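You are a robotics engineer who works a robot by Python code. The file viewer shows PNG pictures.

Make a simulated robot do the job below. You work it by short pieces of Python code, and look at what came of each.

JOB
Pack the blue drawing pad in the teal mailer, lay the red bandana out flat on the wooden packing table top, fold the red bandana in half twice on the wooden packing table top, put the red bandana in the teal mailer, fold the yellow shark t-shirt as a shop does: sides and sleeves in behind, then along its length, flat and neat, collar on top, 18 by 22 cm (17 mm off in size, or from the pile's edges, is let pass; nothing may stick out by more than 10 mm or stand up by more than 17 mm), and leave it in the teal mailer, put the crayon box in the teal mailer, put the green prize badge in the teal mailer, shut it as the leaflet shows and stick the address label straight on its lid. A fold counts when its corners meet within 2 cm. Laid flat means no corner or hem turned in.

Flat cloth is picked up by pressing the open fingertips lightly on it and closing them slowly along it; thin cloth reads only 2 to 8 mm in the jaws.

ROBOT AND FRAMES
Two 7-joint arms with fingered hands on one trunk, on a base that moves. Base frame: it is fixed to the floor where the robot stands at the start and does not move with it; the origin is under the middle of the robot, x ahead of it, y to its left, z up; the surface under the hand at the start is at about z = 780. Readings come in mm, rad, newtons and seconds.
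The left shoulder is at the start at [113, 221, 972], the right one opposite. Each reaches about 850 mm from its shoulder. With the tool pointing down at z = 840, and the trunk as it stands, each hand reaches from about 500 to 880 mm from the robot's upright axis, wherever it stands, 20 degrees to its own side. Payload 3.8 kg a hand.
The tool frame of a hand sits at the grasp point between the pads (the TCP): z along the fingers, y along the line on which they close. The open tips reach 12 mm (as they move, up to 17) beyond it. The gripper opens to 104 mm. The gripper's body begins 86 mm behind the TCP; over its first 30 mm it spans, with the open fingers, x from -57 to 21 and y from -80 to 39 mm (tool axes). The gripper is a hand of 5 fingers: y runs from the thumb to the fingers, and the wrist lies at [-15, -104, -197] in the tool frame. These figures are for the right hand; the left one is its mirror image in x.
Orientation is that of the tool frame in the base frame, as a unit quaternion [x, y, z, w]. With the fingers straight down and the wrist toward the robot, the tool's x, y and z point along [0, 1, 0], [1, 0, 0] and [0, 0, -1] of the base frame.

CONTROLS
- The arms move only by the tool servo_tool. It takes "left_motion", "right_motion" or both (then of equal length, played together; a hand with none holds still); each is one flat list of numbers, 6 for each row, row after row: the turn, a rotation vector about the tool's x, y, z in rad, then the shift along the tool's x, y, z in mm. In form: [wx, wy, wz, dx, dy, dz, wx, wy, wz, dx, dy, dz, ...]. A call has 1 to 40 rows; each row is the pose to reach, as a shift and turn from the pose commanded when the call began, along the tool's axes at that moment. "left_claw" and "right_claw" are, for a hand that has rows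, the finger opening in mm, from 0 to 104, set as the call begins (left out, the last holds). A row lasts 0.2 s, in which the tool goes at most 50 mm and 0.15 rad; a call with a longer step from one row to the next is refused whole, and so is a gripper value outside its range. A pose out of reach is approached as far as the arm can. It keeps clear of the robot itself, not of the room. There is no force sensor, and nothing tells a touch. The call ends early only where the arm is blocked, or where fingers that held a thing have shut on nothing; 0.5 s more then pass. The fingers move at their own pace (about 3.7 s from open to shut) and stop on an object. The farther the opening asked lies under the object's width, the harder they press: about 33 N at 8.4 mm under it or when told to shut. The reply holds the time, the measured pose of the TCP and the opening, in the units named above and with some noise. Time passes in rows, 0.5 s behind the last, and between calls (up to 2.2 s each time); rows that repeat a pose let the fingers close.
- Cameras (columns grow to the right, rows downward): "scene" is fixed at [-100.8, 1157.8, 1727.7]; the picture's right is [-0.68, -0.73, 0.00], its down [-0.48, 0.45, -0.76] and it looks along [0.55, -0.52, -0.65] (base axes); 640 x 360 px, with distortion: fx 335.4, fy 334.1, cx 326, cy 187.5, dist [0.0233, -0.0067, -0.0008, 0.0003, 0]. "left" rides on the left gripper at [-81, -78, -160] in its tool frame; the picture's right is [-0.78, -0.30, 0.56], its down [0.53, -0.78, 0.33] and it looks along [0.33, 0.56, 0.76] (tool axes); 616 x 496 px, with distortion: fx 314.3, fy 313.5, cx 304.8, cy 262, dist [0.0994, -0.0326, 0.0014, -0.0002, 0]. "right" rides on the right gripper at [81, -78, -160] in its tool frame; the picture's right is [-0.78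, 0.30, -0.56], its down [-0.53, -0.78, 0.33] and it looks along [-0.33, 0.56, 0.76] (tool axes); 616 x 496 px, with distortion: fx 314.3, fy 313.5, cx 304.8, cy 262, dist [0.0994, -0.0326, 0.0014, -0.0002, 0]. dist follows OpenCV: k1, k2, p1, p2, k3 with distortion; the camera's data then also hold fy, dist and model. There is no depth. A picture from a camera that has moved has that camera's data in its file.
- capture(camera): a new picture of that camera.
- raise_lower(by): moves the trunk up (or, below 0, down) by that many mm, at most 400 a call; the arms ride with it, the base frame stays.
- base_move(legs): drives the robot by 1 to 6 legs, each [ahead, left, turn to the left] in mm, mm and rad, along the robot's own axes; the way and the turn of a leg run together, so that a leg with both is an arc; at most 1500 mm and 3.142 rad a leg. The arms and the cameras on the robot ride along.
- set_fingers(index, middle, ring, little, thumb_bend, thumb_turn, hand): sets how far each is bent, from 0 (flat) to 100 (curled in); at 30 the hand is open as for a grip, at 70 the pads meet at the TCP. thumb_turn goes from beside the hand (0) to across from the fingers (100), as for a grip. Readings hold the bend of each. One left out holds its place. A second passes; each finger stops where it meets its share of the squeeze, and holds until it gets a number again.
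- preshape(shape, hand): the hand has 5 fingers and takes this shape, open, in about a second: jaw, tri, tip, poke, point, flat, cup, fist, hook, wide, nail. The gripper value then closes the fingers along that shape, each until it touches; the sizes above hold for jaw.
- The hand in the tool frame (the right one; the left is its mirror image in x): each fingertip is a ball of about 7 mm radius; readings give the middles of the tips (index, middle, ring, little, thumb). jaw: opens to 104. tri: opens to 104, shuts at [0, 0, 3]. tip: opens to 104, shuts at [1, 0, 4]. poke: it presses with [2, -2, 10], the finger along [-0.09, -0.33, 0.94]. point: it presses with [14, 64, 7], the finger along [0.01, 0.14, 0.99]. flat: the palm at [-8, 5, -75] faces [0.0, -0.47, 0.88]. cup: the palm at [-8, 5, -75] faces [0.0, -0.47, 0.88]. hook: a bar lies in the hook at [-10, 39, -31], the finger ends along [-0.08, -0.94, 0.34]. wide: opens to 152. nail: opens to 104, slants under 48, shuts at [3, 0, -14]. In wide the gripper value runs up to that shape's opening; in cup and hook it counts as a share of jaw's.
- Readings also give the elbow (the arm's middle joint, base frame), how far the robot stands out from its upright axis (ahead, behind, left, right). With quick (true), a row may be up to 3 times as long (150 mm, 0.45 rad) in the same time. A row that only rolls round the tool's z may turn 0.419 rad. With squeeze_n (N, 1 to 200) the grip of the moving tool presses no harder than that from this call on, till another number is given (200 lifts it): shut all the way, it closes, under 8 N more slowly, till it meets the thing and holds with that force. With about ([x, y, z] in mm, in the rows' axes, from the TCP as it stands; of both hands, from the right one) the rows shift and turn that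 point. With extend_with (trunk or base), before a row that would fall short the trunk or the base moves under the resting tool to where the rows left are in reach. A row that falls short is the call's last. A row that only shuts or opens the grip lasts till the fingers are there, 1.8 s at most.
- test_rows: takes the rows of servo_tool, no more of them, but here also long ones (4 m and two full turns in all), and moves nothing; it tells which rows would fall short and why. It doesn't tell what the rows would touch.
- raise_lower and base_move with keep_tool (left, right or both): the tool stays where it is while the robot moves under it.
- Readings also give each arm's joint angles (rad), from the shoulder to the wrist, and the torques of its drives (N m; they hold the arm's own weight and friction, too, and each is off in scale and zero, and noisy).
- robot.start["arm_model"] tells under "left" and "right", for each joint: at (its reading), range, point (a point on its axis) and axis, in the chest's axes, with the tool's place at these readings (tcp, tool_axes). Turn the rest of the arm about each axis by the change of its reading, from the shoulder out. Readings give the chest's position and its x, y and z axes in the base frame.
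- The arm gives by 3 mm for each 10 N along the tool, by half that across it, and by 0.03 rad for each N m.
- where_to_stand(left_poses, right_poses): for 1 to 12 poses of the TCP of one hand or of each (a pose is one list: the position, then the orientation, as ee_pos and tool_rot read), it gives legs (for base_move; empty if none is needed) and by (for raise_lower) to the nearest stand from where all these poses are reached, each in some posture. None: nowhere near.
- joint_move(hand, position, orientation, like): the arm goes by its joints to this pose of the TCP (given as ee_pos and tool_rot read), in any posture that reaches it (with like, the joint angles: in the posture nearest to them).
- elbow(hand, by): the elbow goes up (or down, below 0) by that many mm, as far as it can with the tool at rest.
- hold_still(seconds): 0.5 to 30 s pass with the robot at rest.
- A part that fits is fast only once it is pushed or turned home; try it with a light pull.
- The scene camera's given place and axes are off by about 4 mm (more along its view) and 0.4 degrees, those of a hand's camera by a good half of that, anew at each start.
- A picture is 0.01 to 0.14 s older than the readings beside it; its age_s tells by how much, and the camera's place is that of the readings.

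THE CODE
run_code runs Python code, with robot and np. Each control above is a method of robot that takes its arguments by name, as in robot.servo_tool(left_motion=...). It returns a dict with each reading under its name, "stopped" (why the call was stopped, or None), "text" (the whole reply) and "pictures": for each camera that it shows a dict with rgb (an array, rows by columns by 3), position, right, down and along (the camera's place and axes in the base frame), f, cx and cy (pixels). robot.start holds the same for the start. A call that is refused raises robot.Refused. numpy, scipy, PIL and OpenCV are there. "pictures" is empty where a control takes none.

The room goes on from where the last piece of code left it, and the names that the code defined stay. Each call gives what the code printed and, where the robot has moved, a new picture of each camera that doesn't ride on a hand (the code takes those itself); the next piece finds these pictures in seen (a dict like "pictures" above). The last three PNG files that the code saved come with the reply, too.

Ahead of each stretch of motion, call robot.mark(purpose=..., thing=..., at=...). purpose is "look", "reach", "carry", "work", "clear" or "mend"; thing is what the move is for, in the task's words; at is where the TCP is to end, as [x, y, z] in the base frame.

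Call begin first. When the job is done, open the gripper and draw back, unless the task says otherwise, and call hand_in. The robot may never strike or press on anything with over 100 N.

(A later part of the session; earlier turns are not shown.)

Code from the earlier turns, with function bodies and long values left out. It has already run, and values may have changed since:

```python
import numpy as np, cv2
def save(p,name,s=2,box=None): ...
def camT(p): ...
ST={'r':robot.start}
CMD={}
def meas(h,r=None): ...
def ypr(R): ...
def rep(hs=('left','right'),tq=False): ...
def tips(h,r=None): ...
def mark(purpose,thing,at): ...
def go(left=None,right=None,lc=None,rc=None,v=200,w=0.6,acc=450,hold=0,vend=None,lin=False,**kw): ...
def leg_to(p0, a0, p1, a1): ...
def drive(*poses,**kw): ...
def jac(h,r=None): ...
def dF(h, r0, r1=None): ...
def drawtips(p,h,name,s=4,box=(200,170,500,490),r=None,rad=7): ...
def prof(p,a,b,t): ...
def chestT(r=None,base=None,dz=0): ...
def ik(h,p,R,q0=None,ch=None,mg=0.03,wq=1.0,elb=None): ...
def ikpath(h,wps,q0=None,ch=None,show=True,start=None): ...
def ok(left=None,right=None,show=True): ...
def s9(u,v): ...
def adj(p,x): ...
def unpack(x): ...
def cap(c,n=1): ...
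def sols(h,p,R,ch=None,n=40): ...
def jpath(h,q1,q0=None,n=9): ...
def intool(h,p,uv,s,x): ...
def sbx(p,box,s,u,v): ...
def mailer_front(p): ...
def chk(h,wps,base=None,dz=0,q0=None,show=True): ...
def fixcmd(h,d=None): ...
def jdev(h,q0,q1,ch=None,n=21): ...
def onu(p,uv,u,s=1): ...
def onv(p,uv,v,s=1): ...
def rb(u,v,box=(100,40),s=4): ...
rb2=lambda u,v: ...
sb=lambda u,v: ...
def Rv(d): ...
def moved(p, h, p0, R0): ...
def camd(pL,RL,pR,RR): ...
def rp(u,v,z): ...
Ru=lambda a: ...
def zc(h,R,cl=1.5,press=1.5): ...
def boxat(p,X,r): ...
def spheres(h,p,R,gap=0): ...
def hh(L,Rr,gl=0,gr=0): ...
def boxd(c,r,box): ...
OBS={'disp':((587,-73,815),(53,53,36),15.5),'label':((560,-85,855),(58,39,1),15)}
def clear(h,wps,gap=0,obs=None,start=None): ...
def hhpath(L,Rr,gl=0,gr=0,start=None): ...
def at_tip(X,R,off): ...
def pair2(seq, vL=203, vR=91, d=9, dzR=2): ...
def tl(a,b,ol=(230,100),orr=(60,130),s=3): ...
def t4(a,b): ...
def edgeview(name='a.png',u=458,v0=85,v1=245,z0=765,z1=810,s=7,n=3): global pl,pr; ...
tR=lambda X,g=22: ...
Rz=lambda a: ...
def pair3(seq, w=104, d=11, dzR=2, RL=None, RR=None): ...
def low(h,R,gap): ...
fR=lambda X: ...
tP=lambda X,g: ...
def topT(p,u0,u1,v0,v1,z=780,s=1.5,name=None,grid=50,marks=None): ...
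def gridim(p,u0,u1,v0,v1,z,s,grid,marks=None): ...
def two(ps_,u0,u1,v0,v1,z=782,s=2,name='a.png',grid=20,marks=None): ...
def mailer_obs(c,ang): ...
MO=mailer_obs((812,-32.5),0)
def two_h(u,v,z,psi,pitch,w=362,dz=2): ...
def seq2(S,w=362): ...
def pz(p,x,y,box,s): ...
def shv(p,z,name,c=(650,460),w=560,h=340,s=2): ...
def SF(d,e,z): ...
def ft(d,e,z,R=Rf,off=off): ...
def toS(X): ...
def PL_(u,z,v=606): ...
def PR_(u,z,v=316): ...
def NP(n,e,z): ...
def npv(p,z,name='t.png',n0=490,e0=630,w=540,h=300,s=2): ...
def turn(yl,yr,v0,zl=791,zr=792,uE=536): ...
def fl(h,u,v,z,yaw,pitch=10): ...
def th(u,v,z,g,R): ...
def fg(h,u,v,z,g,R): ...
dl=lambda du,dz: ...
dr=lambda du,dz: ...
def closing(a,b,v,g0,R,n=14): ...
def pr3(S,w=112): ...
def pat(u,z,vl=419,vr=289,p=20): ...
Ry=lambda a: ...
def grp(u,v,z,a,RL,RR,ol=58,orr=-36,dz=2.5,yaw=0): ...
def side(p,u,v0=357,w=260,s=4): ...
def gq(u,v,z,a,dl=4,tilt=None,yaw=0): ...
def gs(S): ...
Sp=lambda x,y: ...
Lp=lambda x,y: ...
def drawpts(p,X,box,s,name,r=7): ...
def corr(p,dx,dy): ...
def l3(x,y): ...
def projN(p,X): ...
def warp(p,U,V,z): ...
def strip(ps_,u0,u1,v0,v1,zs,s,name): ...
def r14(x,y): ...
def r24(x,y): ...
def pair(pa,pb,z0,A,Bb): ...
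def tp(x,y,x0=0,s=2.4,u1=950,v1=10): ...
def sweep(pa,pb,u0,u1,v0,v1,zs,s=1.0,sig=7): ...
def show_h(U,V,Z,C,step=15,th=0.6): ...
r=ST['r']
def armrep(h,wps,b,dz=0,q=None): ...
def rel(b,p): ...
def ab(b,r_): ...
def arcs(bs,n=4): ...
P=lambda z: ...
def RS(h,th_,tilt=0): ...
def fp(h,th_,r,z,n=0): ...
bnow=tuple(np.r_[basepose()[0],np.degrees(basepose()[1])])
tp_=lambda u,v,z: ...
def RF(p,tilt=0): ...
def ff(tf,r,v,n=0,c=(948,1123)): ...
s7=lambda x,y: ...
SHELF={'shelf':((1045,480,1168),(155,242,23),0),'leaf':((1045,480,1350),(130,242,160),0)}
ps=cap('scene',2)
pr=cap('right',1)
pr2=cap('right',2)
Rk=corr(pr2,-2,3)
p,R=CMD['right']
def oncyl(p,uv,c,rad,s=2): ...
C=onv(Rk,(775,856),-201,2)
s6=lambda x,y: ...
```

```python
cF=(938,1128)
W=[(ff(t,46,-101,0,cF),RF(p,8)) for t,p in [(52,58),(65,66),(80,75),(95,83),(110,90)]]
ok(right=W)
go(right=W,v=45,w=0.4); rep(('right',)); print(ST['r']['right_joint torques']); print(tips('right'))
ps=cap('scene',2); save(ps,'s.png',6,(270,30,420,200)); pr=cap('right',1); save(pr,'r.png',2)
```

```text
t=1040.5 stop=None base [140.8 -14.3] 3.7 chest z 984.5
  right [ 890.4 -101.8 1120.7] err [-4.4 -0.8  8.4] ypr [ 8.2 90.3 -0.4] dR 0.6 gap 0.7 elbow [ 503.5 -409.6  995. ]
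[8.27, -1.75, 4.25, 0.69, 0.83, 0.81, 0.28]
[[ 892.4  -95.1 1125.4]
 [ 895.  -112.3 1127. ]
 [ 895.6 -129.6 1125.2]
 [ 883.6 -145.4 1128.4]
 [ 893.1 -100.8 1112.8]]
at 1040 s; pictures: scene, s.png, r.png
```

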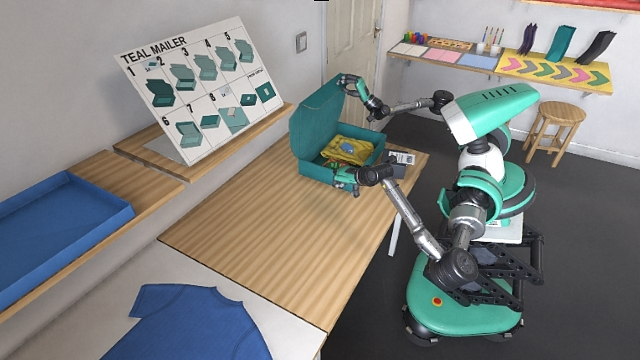

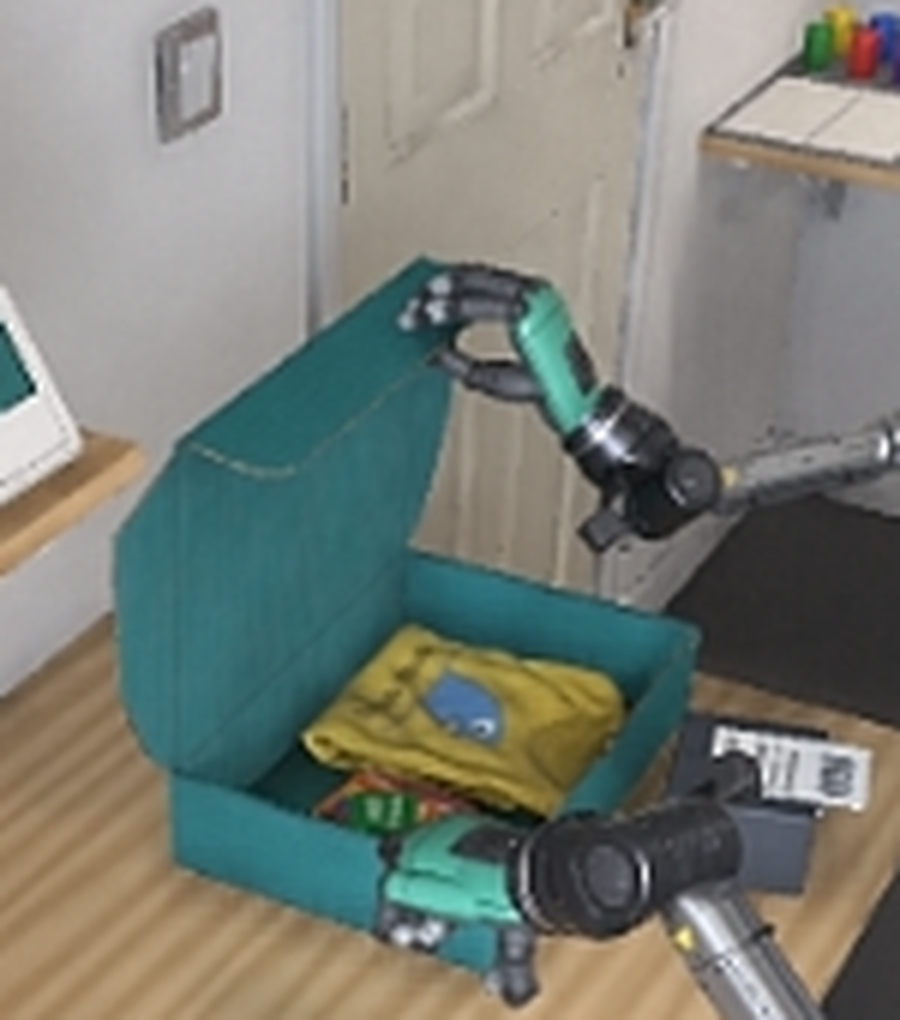

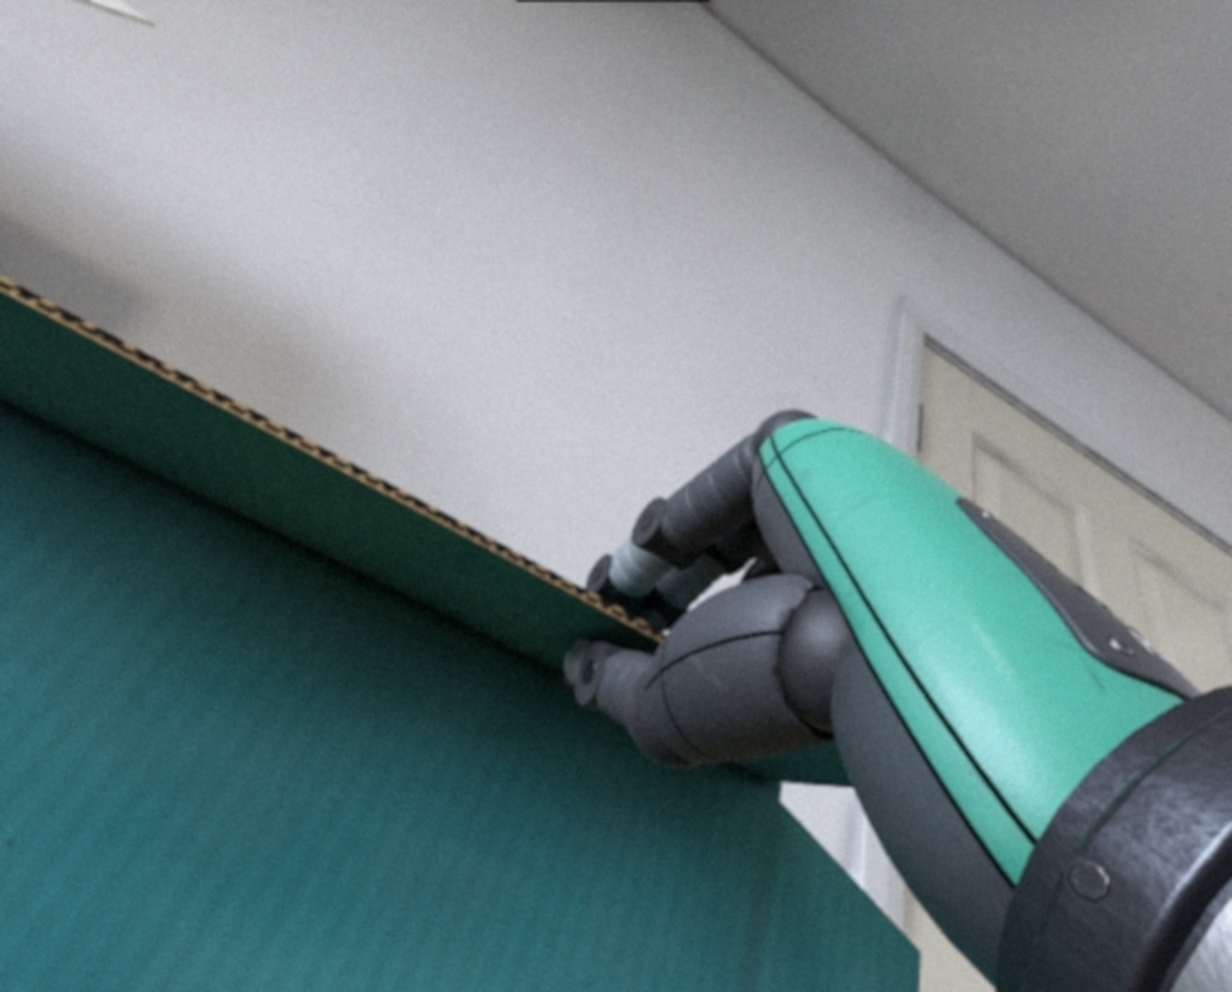

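```python
go(right=[(np.array([891,-101,1122.]),RF(88,8))],rc=60,v=8,hold=2); rep(('right',)); print(tips('right'))
ps=cap('scene',3); save(ps,'s.png',6,(270,30,420,200)); pr=cap('right',2); save(pr,'r.png',2)
```

```text
t=1042.7 stop=None base [140.7 -14.3] 3.8 chest z 984.9
  right [ 890.2 -101.4 1125.1] err [-0.8 -0.4  3.1] ypr [ 8.2 88.3  0.1] dR 0.4 gap 60.2 elbow [ 501.3 -409.9 1001.9]
[[ 894.5  -94.4 1162.1]
 [ 895.9 -111.3 1163.1]
 [ 895.6 -128.2 1163.3]
 [ 884.5 -143.8 1168.2]
 [ 892.8 -101.2 1086.8]]
at 1043 s; pictures: scene, s.png, r.png
```

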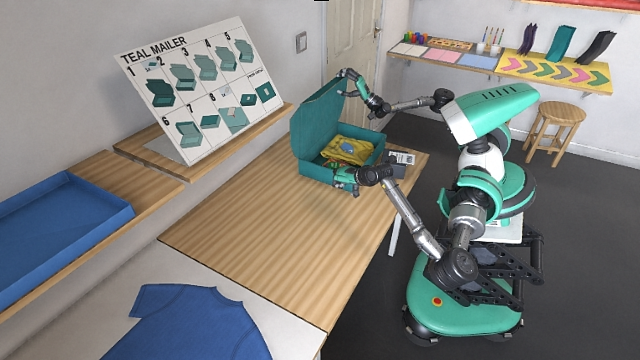

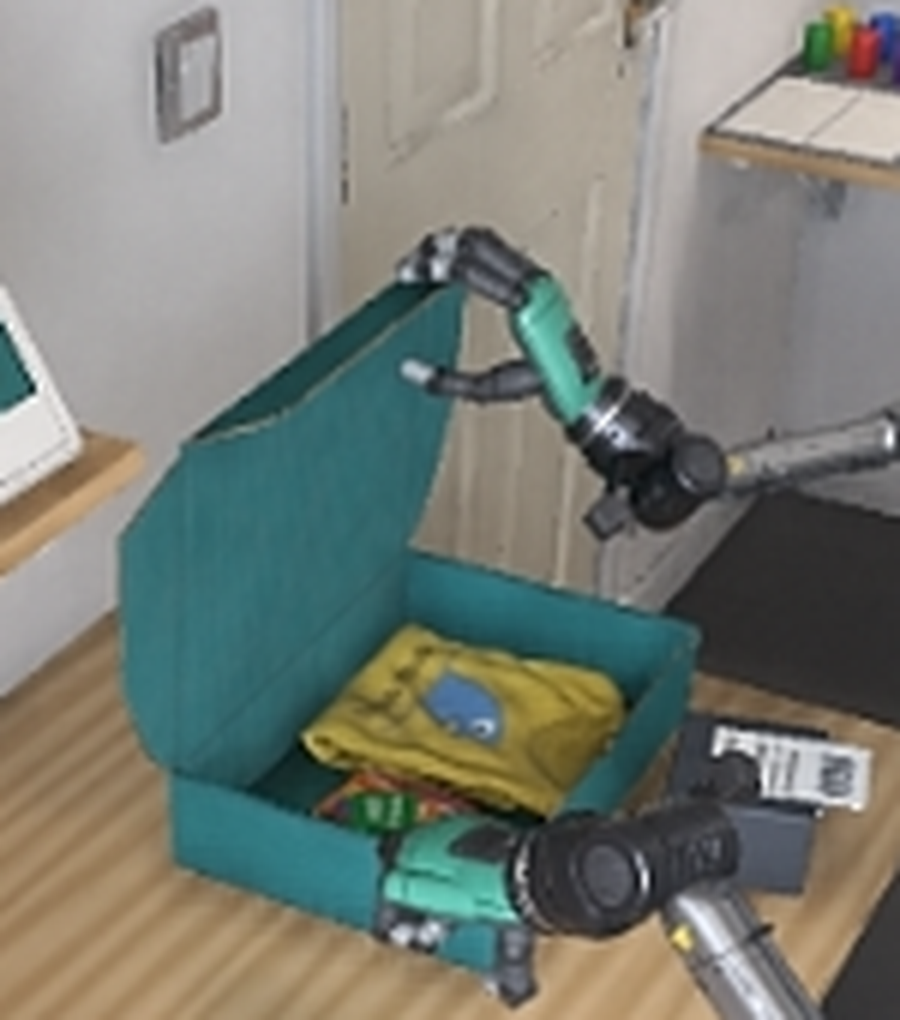

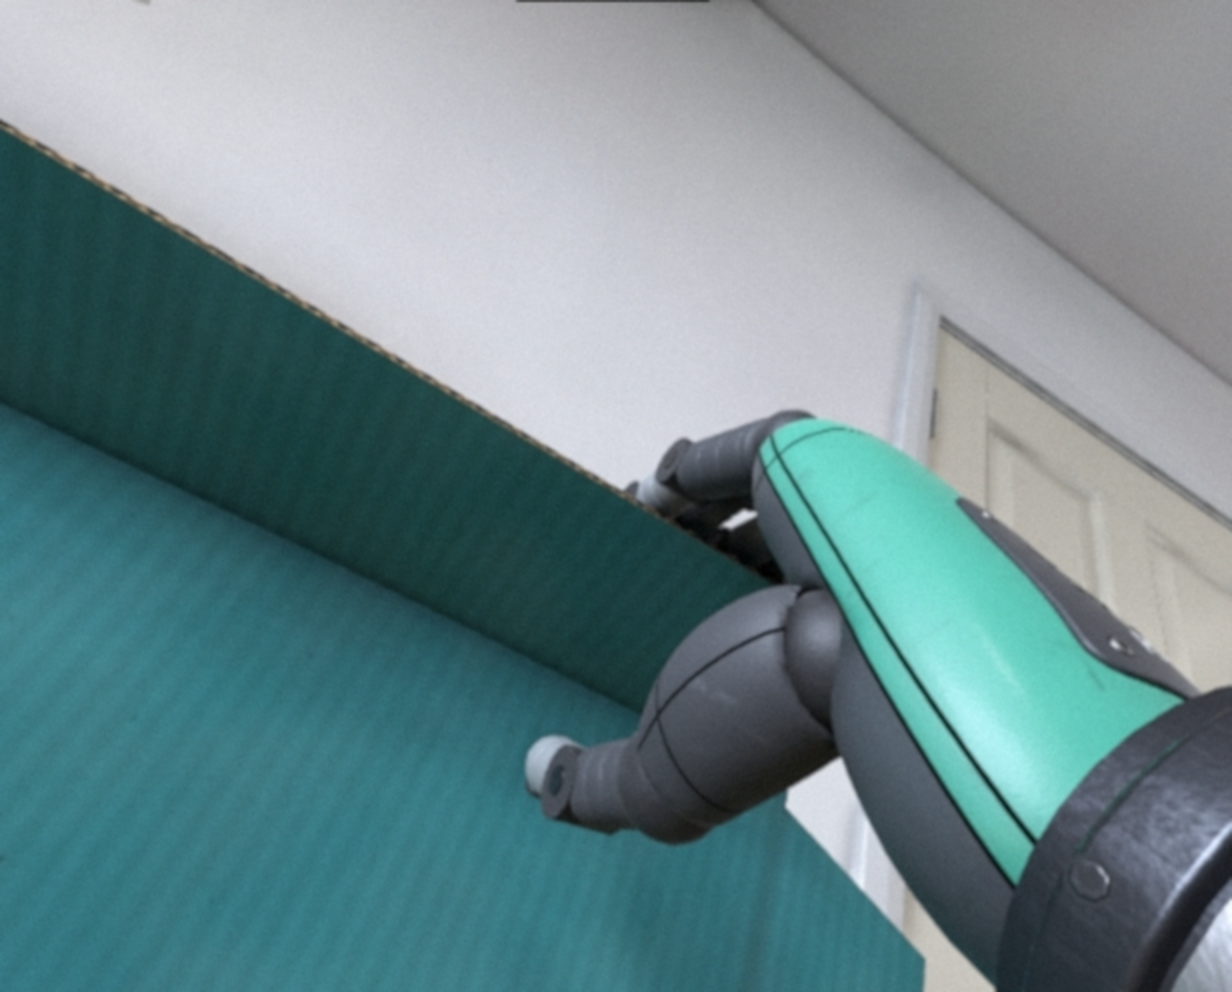

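```python
go(right=[(np.array([893,-101,1145.]),RF(82,8))],rc=100,v=20,hold=2); rep(('right',)); print(tips('right'))
ps=cap('scene',3); save(ps,'s.png',6,(270,30,420,200)); pr=cap('right',2); save(pr,'r.png',2)
```

```text
t=1045.2 stop=None base [140.8 -14.3] 3.8 chest z 984.8
  right [ 893.  -101.8 1145.1] err [ 0.  -0.8  0.1] ypr [ 8.2 82.   1.1] dR 0.3 gap 94.9 elbow [ 499.  -410.1 1018.9]
[[ 903.1  -95.5 1200.8]
 [ 906.9 -111.9 1200.8]
 [ 905.5 -128.6 1201.3]
 [ 888.3 -146.5 1202.3]
 [ 886.8 -101.2 1087.8]]
at 1045 s; pictures: scene, s.png, r.png
```

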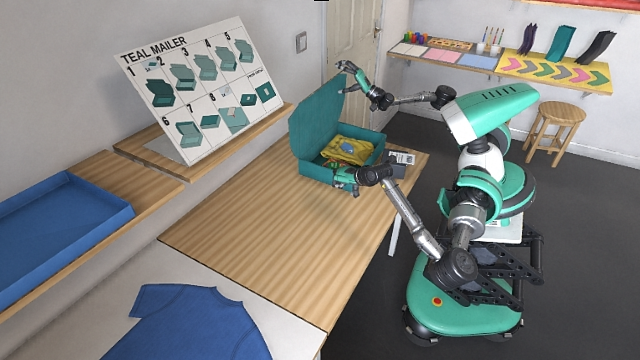

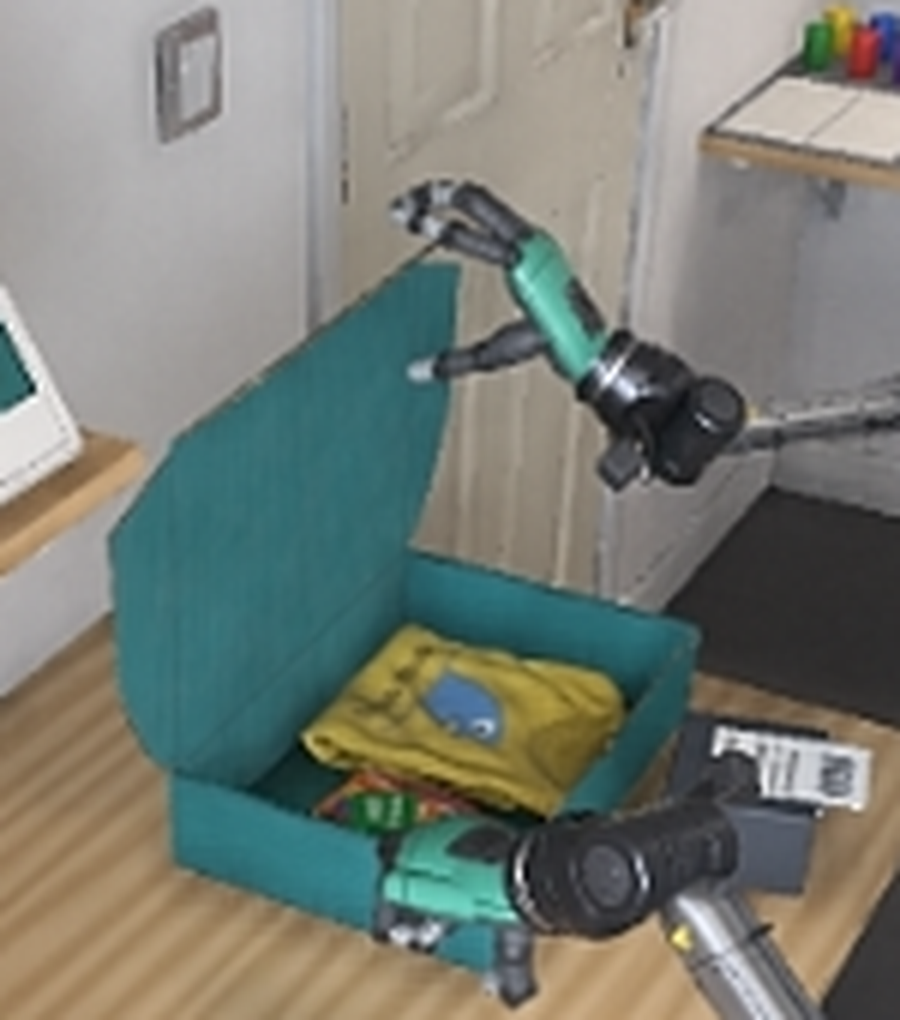

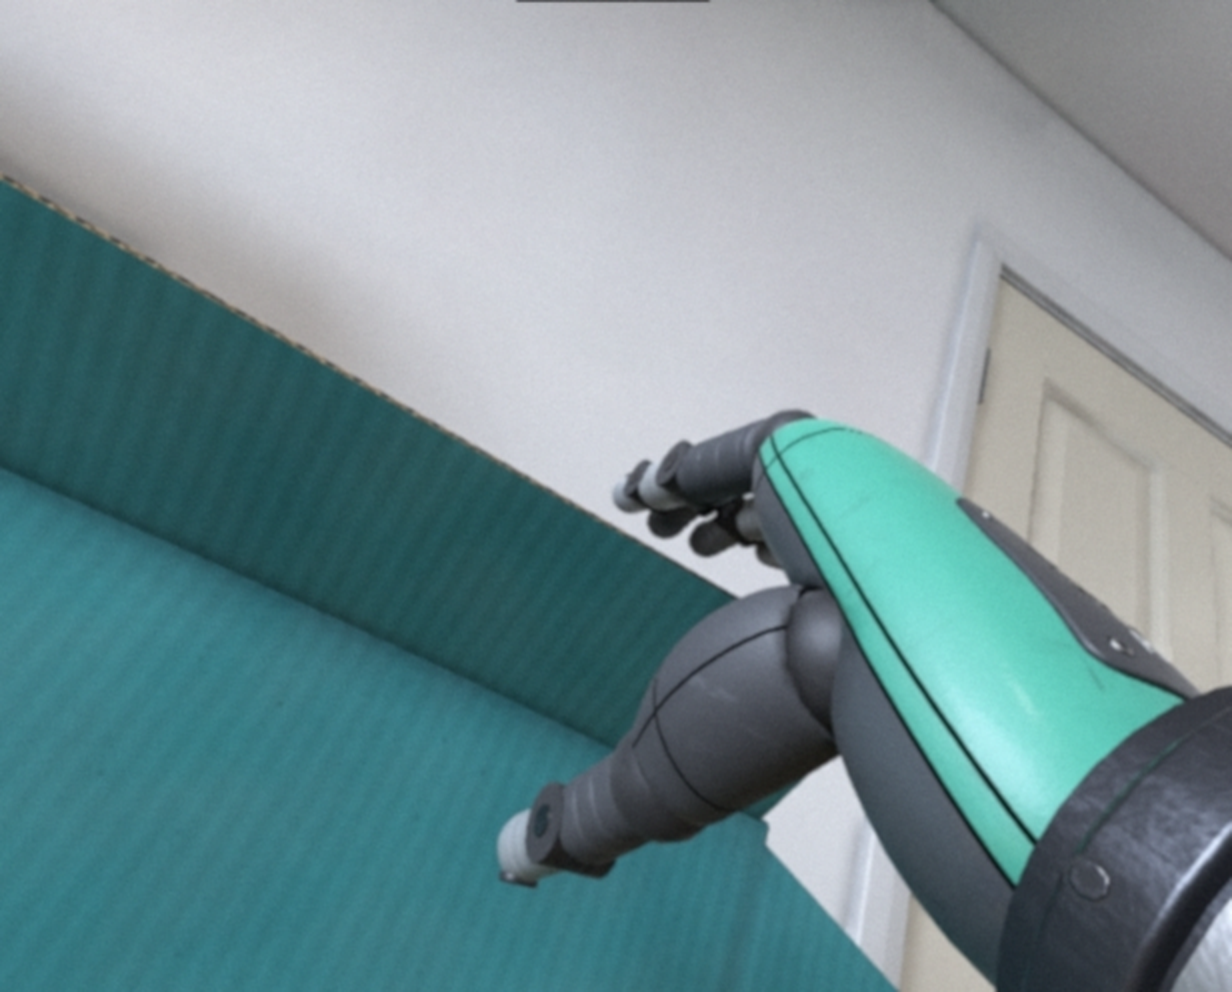

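```python
mark('work','teal mailer',(907,-101,1089))
go(right=[(np.array([899,-101,1148.]),RF(76,8))],rc=0,v=4,w=0.1,hold=8,squeeze_n=12); rep(('right',)); print(tips('right')[[0,1,4]])
W=[(ff(t,46,-101,0,cF)+np.array([k*4,0,-k*9]),RF(p,8)) for t,p,k in [(75,80,0.4),(90,86,0.8),(105,93,1),(120,99,1),(131,103,1)]]
ok(right=W)
go(right=W,v=45,w=0.4,hold=2); rep(('right',)); print(ST['r']['right_joint torques']); print(tips('right')[[0,1,4]])
ps=cap('scene',1); save(ps,'s.png',6,(270,30,420,200))
```

```text
t=1049.0 stop=None base [140.8 -14.3] 3.8 chest z 985.9
  right [ 899.  -102.6 1148.1] err [-0.  -1.6  0.1] ypr [ 7.9 76.2  2.2] dR 0.3 gap 17.2 elbow [ 496.2 -408.3 1034.1]
[[ 907.5  -96.5 1170. ]
 [ 907.7 -112.5 1162.9]
 [ 899.9 -101.  1138.5]]
t=1051.5 stop=None base [140.8 -14.3] 3.8 chest z 984.7
  right [ 903.7 -102.5 1096.9] err [-3.6 -1.5  8.1] ypr [  7.5 103.6  -1.9] dR 0.8 gap 8.5 elbow [ 520.  -386.4  969.3]
[7.61, -0.26, 3.19, 0.11, 0.88, 1.09, 0.11]
[[ 903.1  -96.7 1113.7]
 [ 904.8 -112.9 1116. ]
 [ 902.6 -101.8 1100.2]]
at 1052 s; pictures: scene, s.png
```

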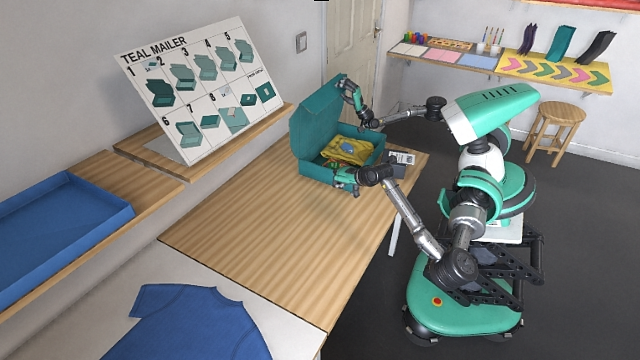

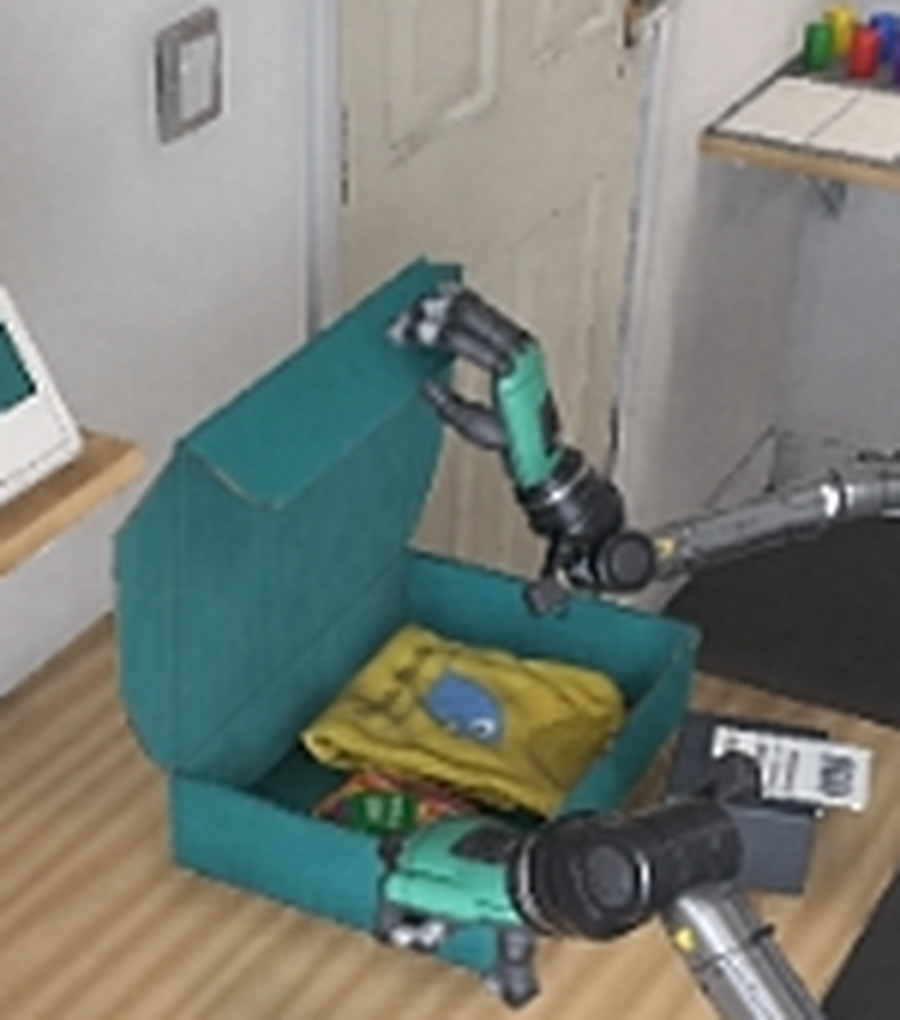

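```python
a=onv(ps,s6(188,442),135,1); b=onv(ps,s6(272,504),107,1); print(a,b,np.degrees(np.arctan2(a[0]-b[0],b[2]-a[2])))
go(right=[(np.array([913,-101,1078.]),RF(107,8))],v=30,hold=2); rep(('right',)); print(ST['r']['right_joint torques']); print(tips('right')[[0,1,4]])
ps=cap('scene',1); save(ps,'s0.png',6,(270,30,420,200))
mark('clear','teal mailer',(820,-130,1135))
go(right=[(np.array([900,-101,1105.]),RF(96,8)),(np.array([893,-101,1126.]),RF(88,8))],rc=70,v=25,w=0.3,hold=2); rep(('right',))
ps=cap('scene',3); save(ps,'s.png',6,(270,30,420,200)); pr=cap('right',2); save(pr,'r.png',2)
```

```text
[ 927.6  135.  1122.5] [ 882.3  107.  1076.8] 135.20746126179435
t=1052.6 stop=None base [140.7 -14.3] 3.8 chest z 984.8
  right [ 909.  -102.3 1087.7] err [-4.  -1.3  9.7] ypr [  7.3 107.8  -2.6] dR 1.1 gap 9.0 elbow [ 525.8 -374.6  960.9]
[6.14, 0.19, 1.8, 0.19, 1.3, 1.59, 0.12]
[[ 906.4  -95.3 1105.4]
 [ 908.9 -113.9 1108.2]
 [ 909.6 -102.  1090.4]]
t=1055.7 stop=None base [140.8 -14.3] 3.8 chest z 983.8
  right [ 892.9 -102.2 1126.5] err [-0.1 -1.2  0.5] ypr [ 7.9 87.9  0.4] dR 0.2 gap 71.0 elbow [ 502.5 -409.   998. ]
at 1056 s; pictures: scene, s0.png, s.png, r.png
```

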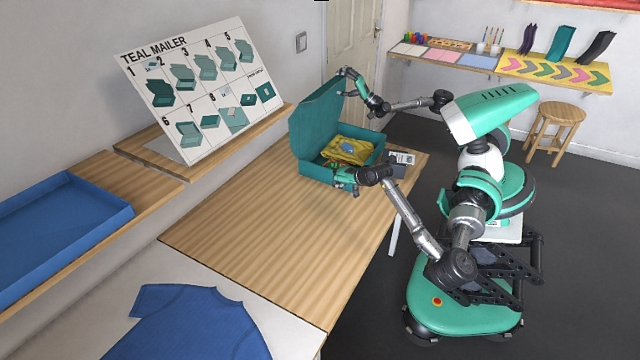

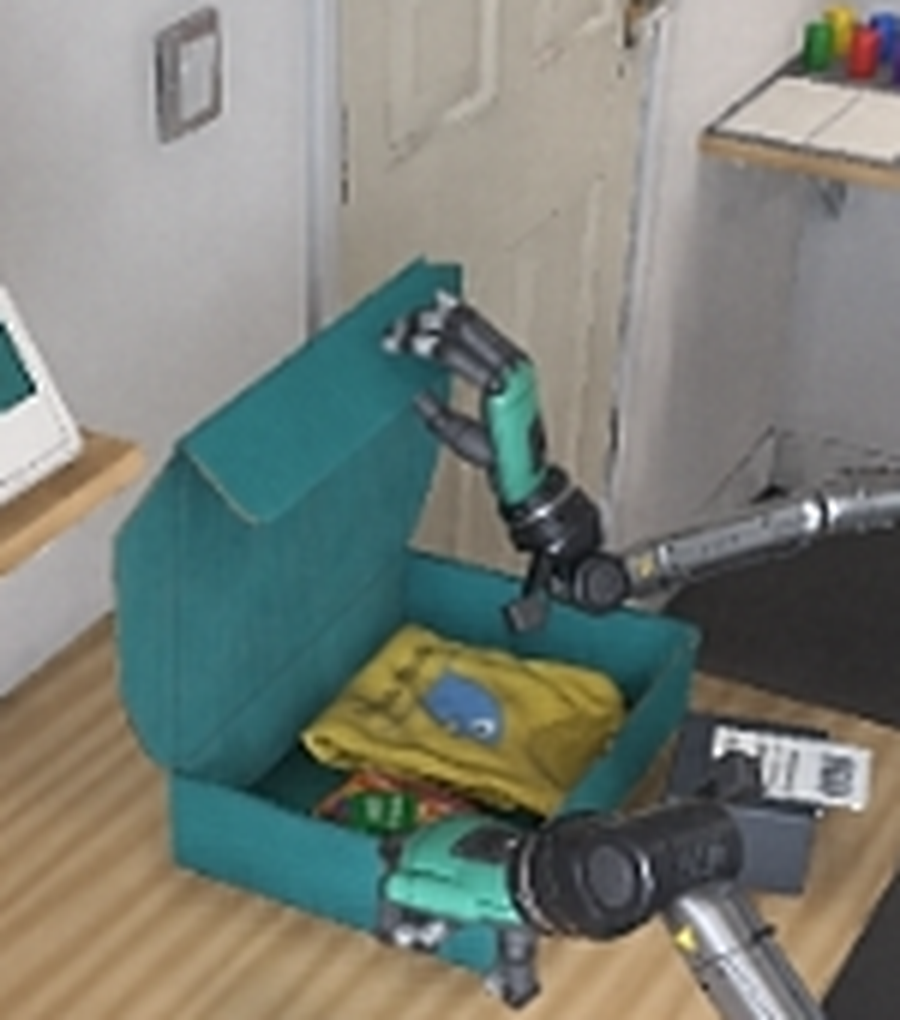

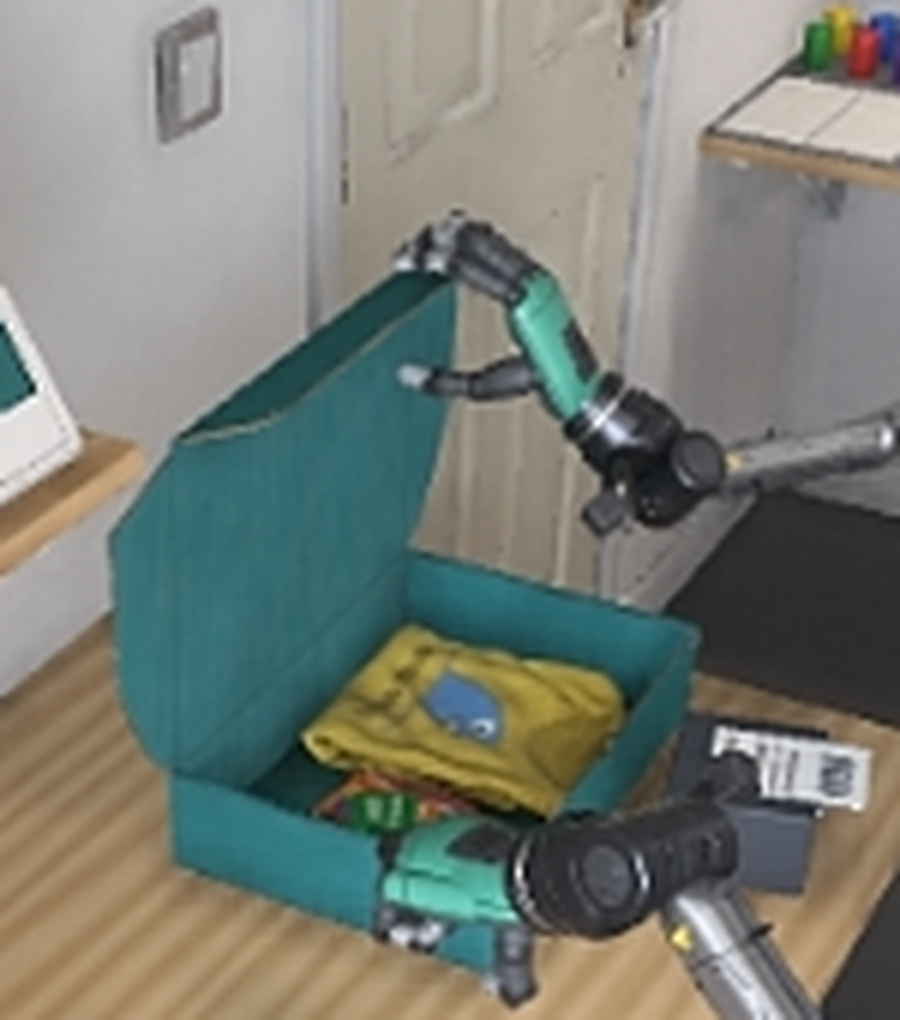

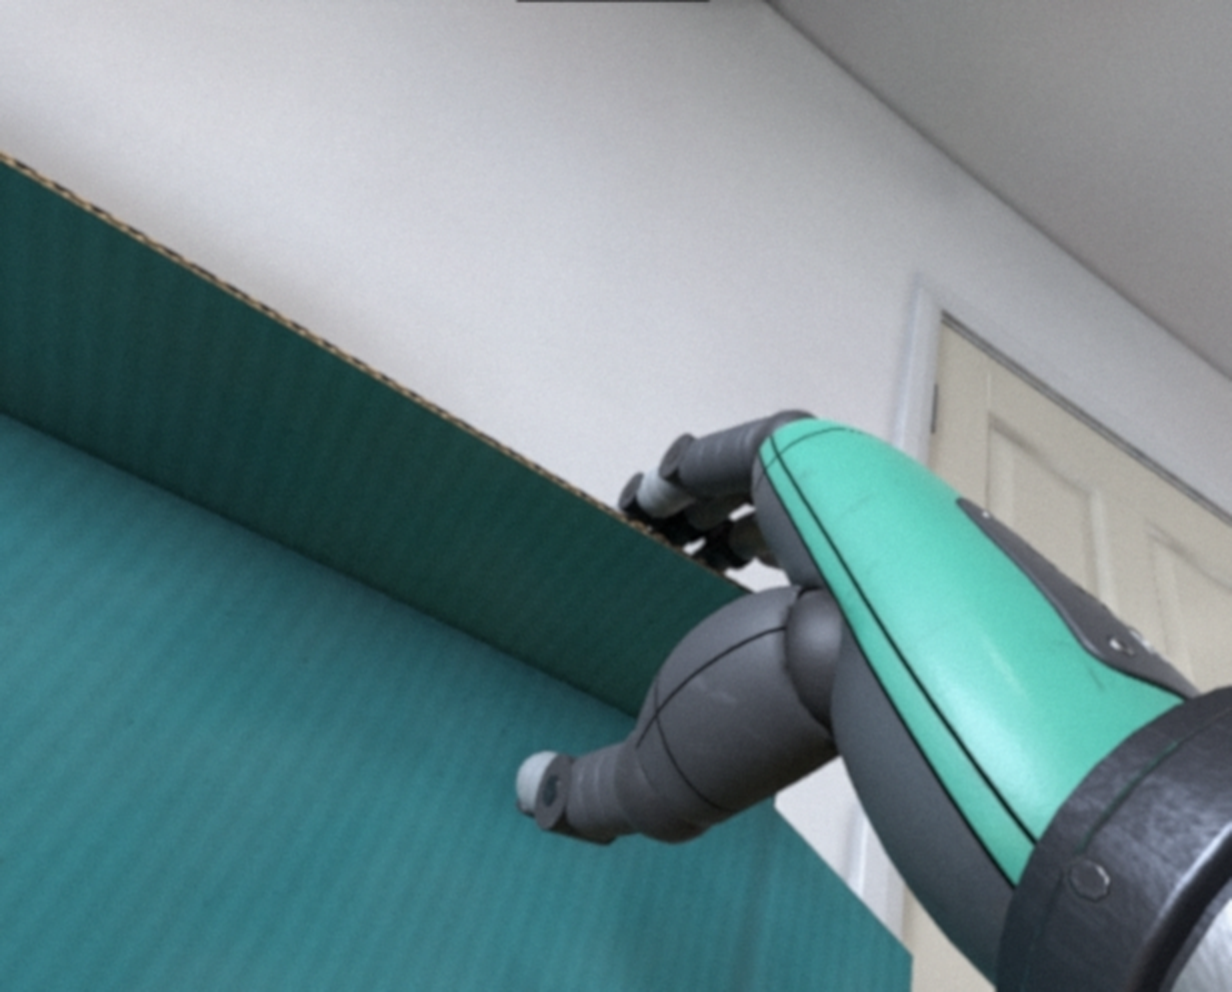

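```python
HG=np.array([947.,870.])
def RFl(h,gam,beta):
    s=1 if h=='right' else -1; g=np.radians(gam); b=np.radians(beta)
    F=np.array([np.cos(g)*np.cos(b),s*np.sin(g)*np.cos(b),-np.sin(b)]); N=np.array([-np.sin(g),s*np.cos(g),0])
    y=0.875*F-0.485*N; z=0.485*F+0.875*N; y/=np.linalg.norm(y); z/=np.linalg.norm(z)
    return np.c_[np.cross(y,z),y,z]
MT={'right':np.array([-11,106,-18.7]),'left':np.array([11,106,-18.7])}
CV={'right':-207.,'left':149.}
def tipS(h,tf,al,s_=175,e=28,gam=18,lead=0,back=0):
    sg=1 if h=='right' else -1; t=np.radians(tf); g=np.radians(gam)
    if tf<=90-gam: d=73*np.sin(t)-e*np.cos(g)-8.5*np.sin(g); o=73*np.cos(t)-e*np.sin(g)+8.5*np.cos(g)
    else: d=(73-e)*np.sin(t)-8.5*np.cos(t); o=(73-e)*np.cos(t)+8.5*np.sin(t)
    d+=back; o-=lead; a=np.radians(al)
    return np.array([HG[0]-s_*np.cos(a)-d*np.sin(a)*1+0*d, CV[h]-sg*o, HG[1]+s_*np.sin(a)-d*np.cos(a)]) if False else np.array([HG[0]-s_*np.cos(a)-d*np.sin(a)*(1 if al>=0 else 1)+ (0), CV[h]-sg*o, HG[1]+s_*np.sin(a)-d*np.cos(a)])
def lidpt(s_,d,al):
    a=np.radians(al)   # lid runs from hinge toward (-cos a, sin a); inward normal is (-sin a,-cos a) when upright, (0,-1) when shut
    return np.array([HG[0]-s_*np.cos(a)-d*np.sin(a), HG[1]+s_*np.sin(a)-d*np.cos(a)])
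print(lidpt(175,45,90),lidpt(175,45,27),lidpt(258,73,0),lidpt(108,73,34))
```

```text
[ 902. 1045.] [770.6 909.4] [689. 797.] [816.6 869.9]
at 1056 s; pictures: none, as the robot has not moved
```

```python
def poseS(h,tf,al,beta,**k):
    R=RFl(h,k.get('gam',18),beta); return (tipS(h,tf,al,**k)-R@MT[h],R)
SEQ=[(0,89,18,-22),(0,89,18,0),(25,88,18,1),(50,88,20,3),(72,88,22,4),(102,88,25,5),(102,70,32,5),(102,50,40,5),(102,27,46,5)]
def fpts(h,p,R):
    m=1 if h=='right' else -1
    P={'cam':([81*m,-78,-160],32),'wrist':([-15*m,-104,-197],50),'thumb':([42*m,35,-50],12),'knuck':([10*m,25,-80],16),'little':([-52*m,75,-36],8),'idx':([14*m,98,-22],8),'ring':([-30*m,98,-22],8),'back':([-15*m,-30,-125],45)}
    return {k:(p+R@np.array(v[0],float),v[1]) for k,v in P.items()}
def dbox(X,ob):
    c,hf,a=ob; d=np.array(X)-np.array(c); a=np.radians(a); d=np.array([d[0]*np.cos(a)+d[1]*np.sin(a),-d[0]*np.sin(a)+d[1]*np.cos(a),d[2]])
    return np.linalg.norm(np.maximum(np.abs(d)-np.array(hf),0))
for h in ('right','left'):
    q=None
    for tf,al,be,ld in SEQ:
        p,R=poseS(h,tf,al,be,lead=ld); q,e,E=ik(h,p,R,q,chestT(base=bnow),mg=0.04)
        pts=fpts(h,p,R); obs={**SHELF,**OBS,'wl':MO['wl'],'wr':MO['wr'],'front':MO['front']}
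        m=min((round(dbox(X,o)-r_),k,n) for k,(X,r_) in pts.items() for n,o in obs.items())
        print(h,tf,al,np.round(tipS(h,tf,al,lead=ld)),round(e),np.round(q,1),np.round(E),m)
```

```text
right 0 89 [ 973. -301. 1045.] 0 [ 1.6  0.9 -0.4  1.3  1.6 -1.2  1.2] [ 481. -432.  927.] (172, 'little', 'wr')
right 0 89 [ 973. -279. 1045.] 0 [ 1.6  0.8 -0.4  1.3  1.6 -1.1  1.2] [ 484. -429.  924.] (161, 'little', 'wr')
right 25 88 [ 939. -272. 1045.] 0 [ 1.5  0.9 -0.4  1.5  1.6 -1.1  1.3] [ 461. -449.  914.] (157, 'little', 'wr')
right 50 88 [ 914. -250. 1044.] 0 [ 1.5  1.  -0.4  1.6  1.6 -1.1  1.4] [ 452. -456.  915.] (150, 'little', 'wr')
right 72 88 [ 901. -225. 1043.] 0 [ 1.5  1.  -0.4  1.7  1.6 -1.1  1.6] [ 456. -454.  918.] (145, 'little', 'wr')
right 102 88 [ 895. -201. 1043.] 0 [ 1.6  0.9 -0.5  1.7  1.5 -1.2  1.7] [ 469. -444.  926.] (146, 'little', 'wr')
right 102 70 [ 844. -201. 1019.] 0 [ 1.6  1.  -0.5  1.8  1.6 -1.3  1.8] [ 449. -462.  929.] (128, 'little', 'wr')
right 102 50 [ 799. -201.  975.] 0 [ 1.5  1.1 -0.5  2.   1.6 -1.3  1.9] [ 427. -478.  929.] (91, 'little', 'wr')
right 102 27 [ 770. -201.  909.] 0 [ 1.3  1.2 -0.5  2.1  1.7 -1.3  1.9] [ 395. -495.  926.] (27, 'ring', 'wr')
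left 0 89 [ 973.  243. 1045.] 0 [ 2.1  0.9 -1.4  1.2  2.2 -0.8  1. ] [ 438.  422. 1012.] (13, 'thumb', 'shelf')
left 0 89 [ 973.  221. 1045.] 0 [ 2.1  0.8 -1.4  1.2  2.2 -0.8  1.1] [ 441.  419. 1015.] (14, 'thumb', 'shelf')
left 25 88 [ 939.  214. 1045.] 0 [ 2.2  1.  -1.4  1.4  2.2 -0.7  1.2] [ 415.  441. 1014.] (18, 'thumb', 'shelf')
left 50 88 [ 914.  192. 1044.] 0 [ 2.2  1.  -1.5  1.5  2.1 -0.7  1.3] [ 404.  447. 1021.] (41, 'thumb', 'shelf')
left 72 88 [ 901.  167. 1043.] 0 [ 2.3  1.  -1.5  1.6  2.  -0.7  1.5] [ 405.  445. 1030.] (66, 'thumb', 'shelf')
left 102 88 [ 895.  143. 1043.] 0 [ 2.3  0.9 -1.5  1.6  2.  -0.7  1.6] [ 414.  435. 1042.] (81, 'knuck', 'shelf')
left 102 70 [ 844.  143. 1019.] 0 [ 2.4  1.  -1.6  1.7  2.  -0.8  1.7] [ 392.  449. 1045.] (117, 'thumb', 'shelf')
left 102 50 [799. 143. 975.] 0 [ 2.4  1.1 -1.6  1.9  2.  -0.9  1.8] [ 377.  459. 1041.] (91, 'little', 'wl')
left 102 27 [770. 143. 909.] 0 [ 2.4  1.1 -1.6  2.   1.9 -0.9  1.9] [ 366.  468. 1028.] (27, 'ring', 'wl')
at 1056 s; pictures: none, as the robot has not moved
```

```python
go(right=[(np.array([850,-104,1128.]),RF(87,8)),(np.array([790,-170,1110.]),RF(72,22))],v=170)
mark('reach','teal mailer',poseS('right',0,89,14,lead=-22,s_=168)[0])
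ST['r']=robot.preshape(shape='flat',hand='right'); ST['r']=robot.preshape(shape='flat',hand='left')
for h in ('right','left'):
    p,R=CMD[h]; print(np.round((tips(h)-p)@R,1), ST['r'][h+'_bend'])
pr=cap('right',3); Rk=corr(pr,-2,3); save(pr,'r.png',2); ps=cap('scene',3); save(ps,'s.png',6,(270,30,420,200))
```

```text
[[ 12.1  96.  -26.4]
 [-11.7 106.3 -20.4]
 [-31.7  95.  -22.4]
 [-55.5  76.6 -38.3]
 [ 42.1  55.5 -48.4]] [0.0, 0.0, 1.0, 0.0, 32.0, 0.0]
[[-11.9  94.8 -22.2]
 [  9.2 104.1 -16.9]
 [ 32.5  92.9 -18. ]
 [ 54.8  67.6 -28.1]
 [-51.2  52.9 -45.9]] [3.0, 2.0, 6.0, 15.0, 33.0, 10.0]
at 1059 s; pictures: scene, r.png, s.png
```

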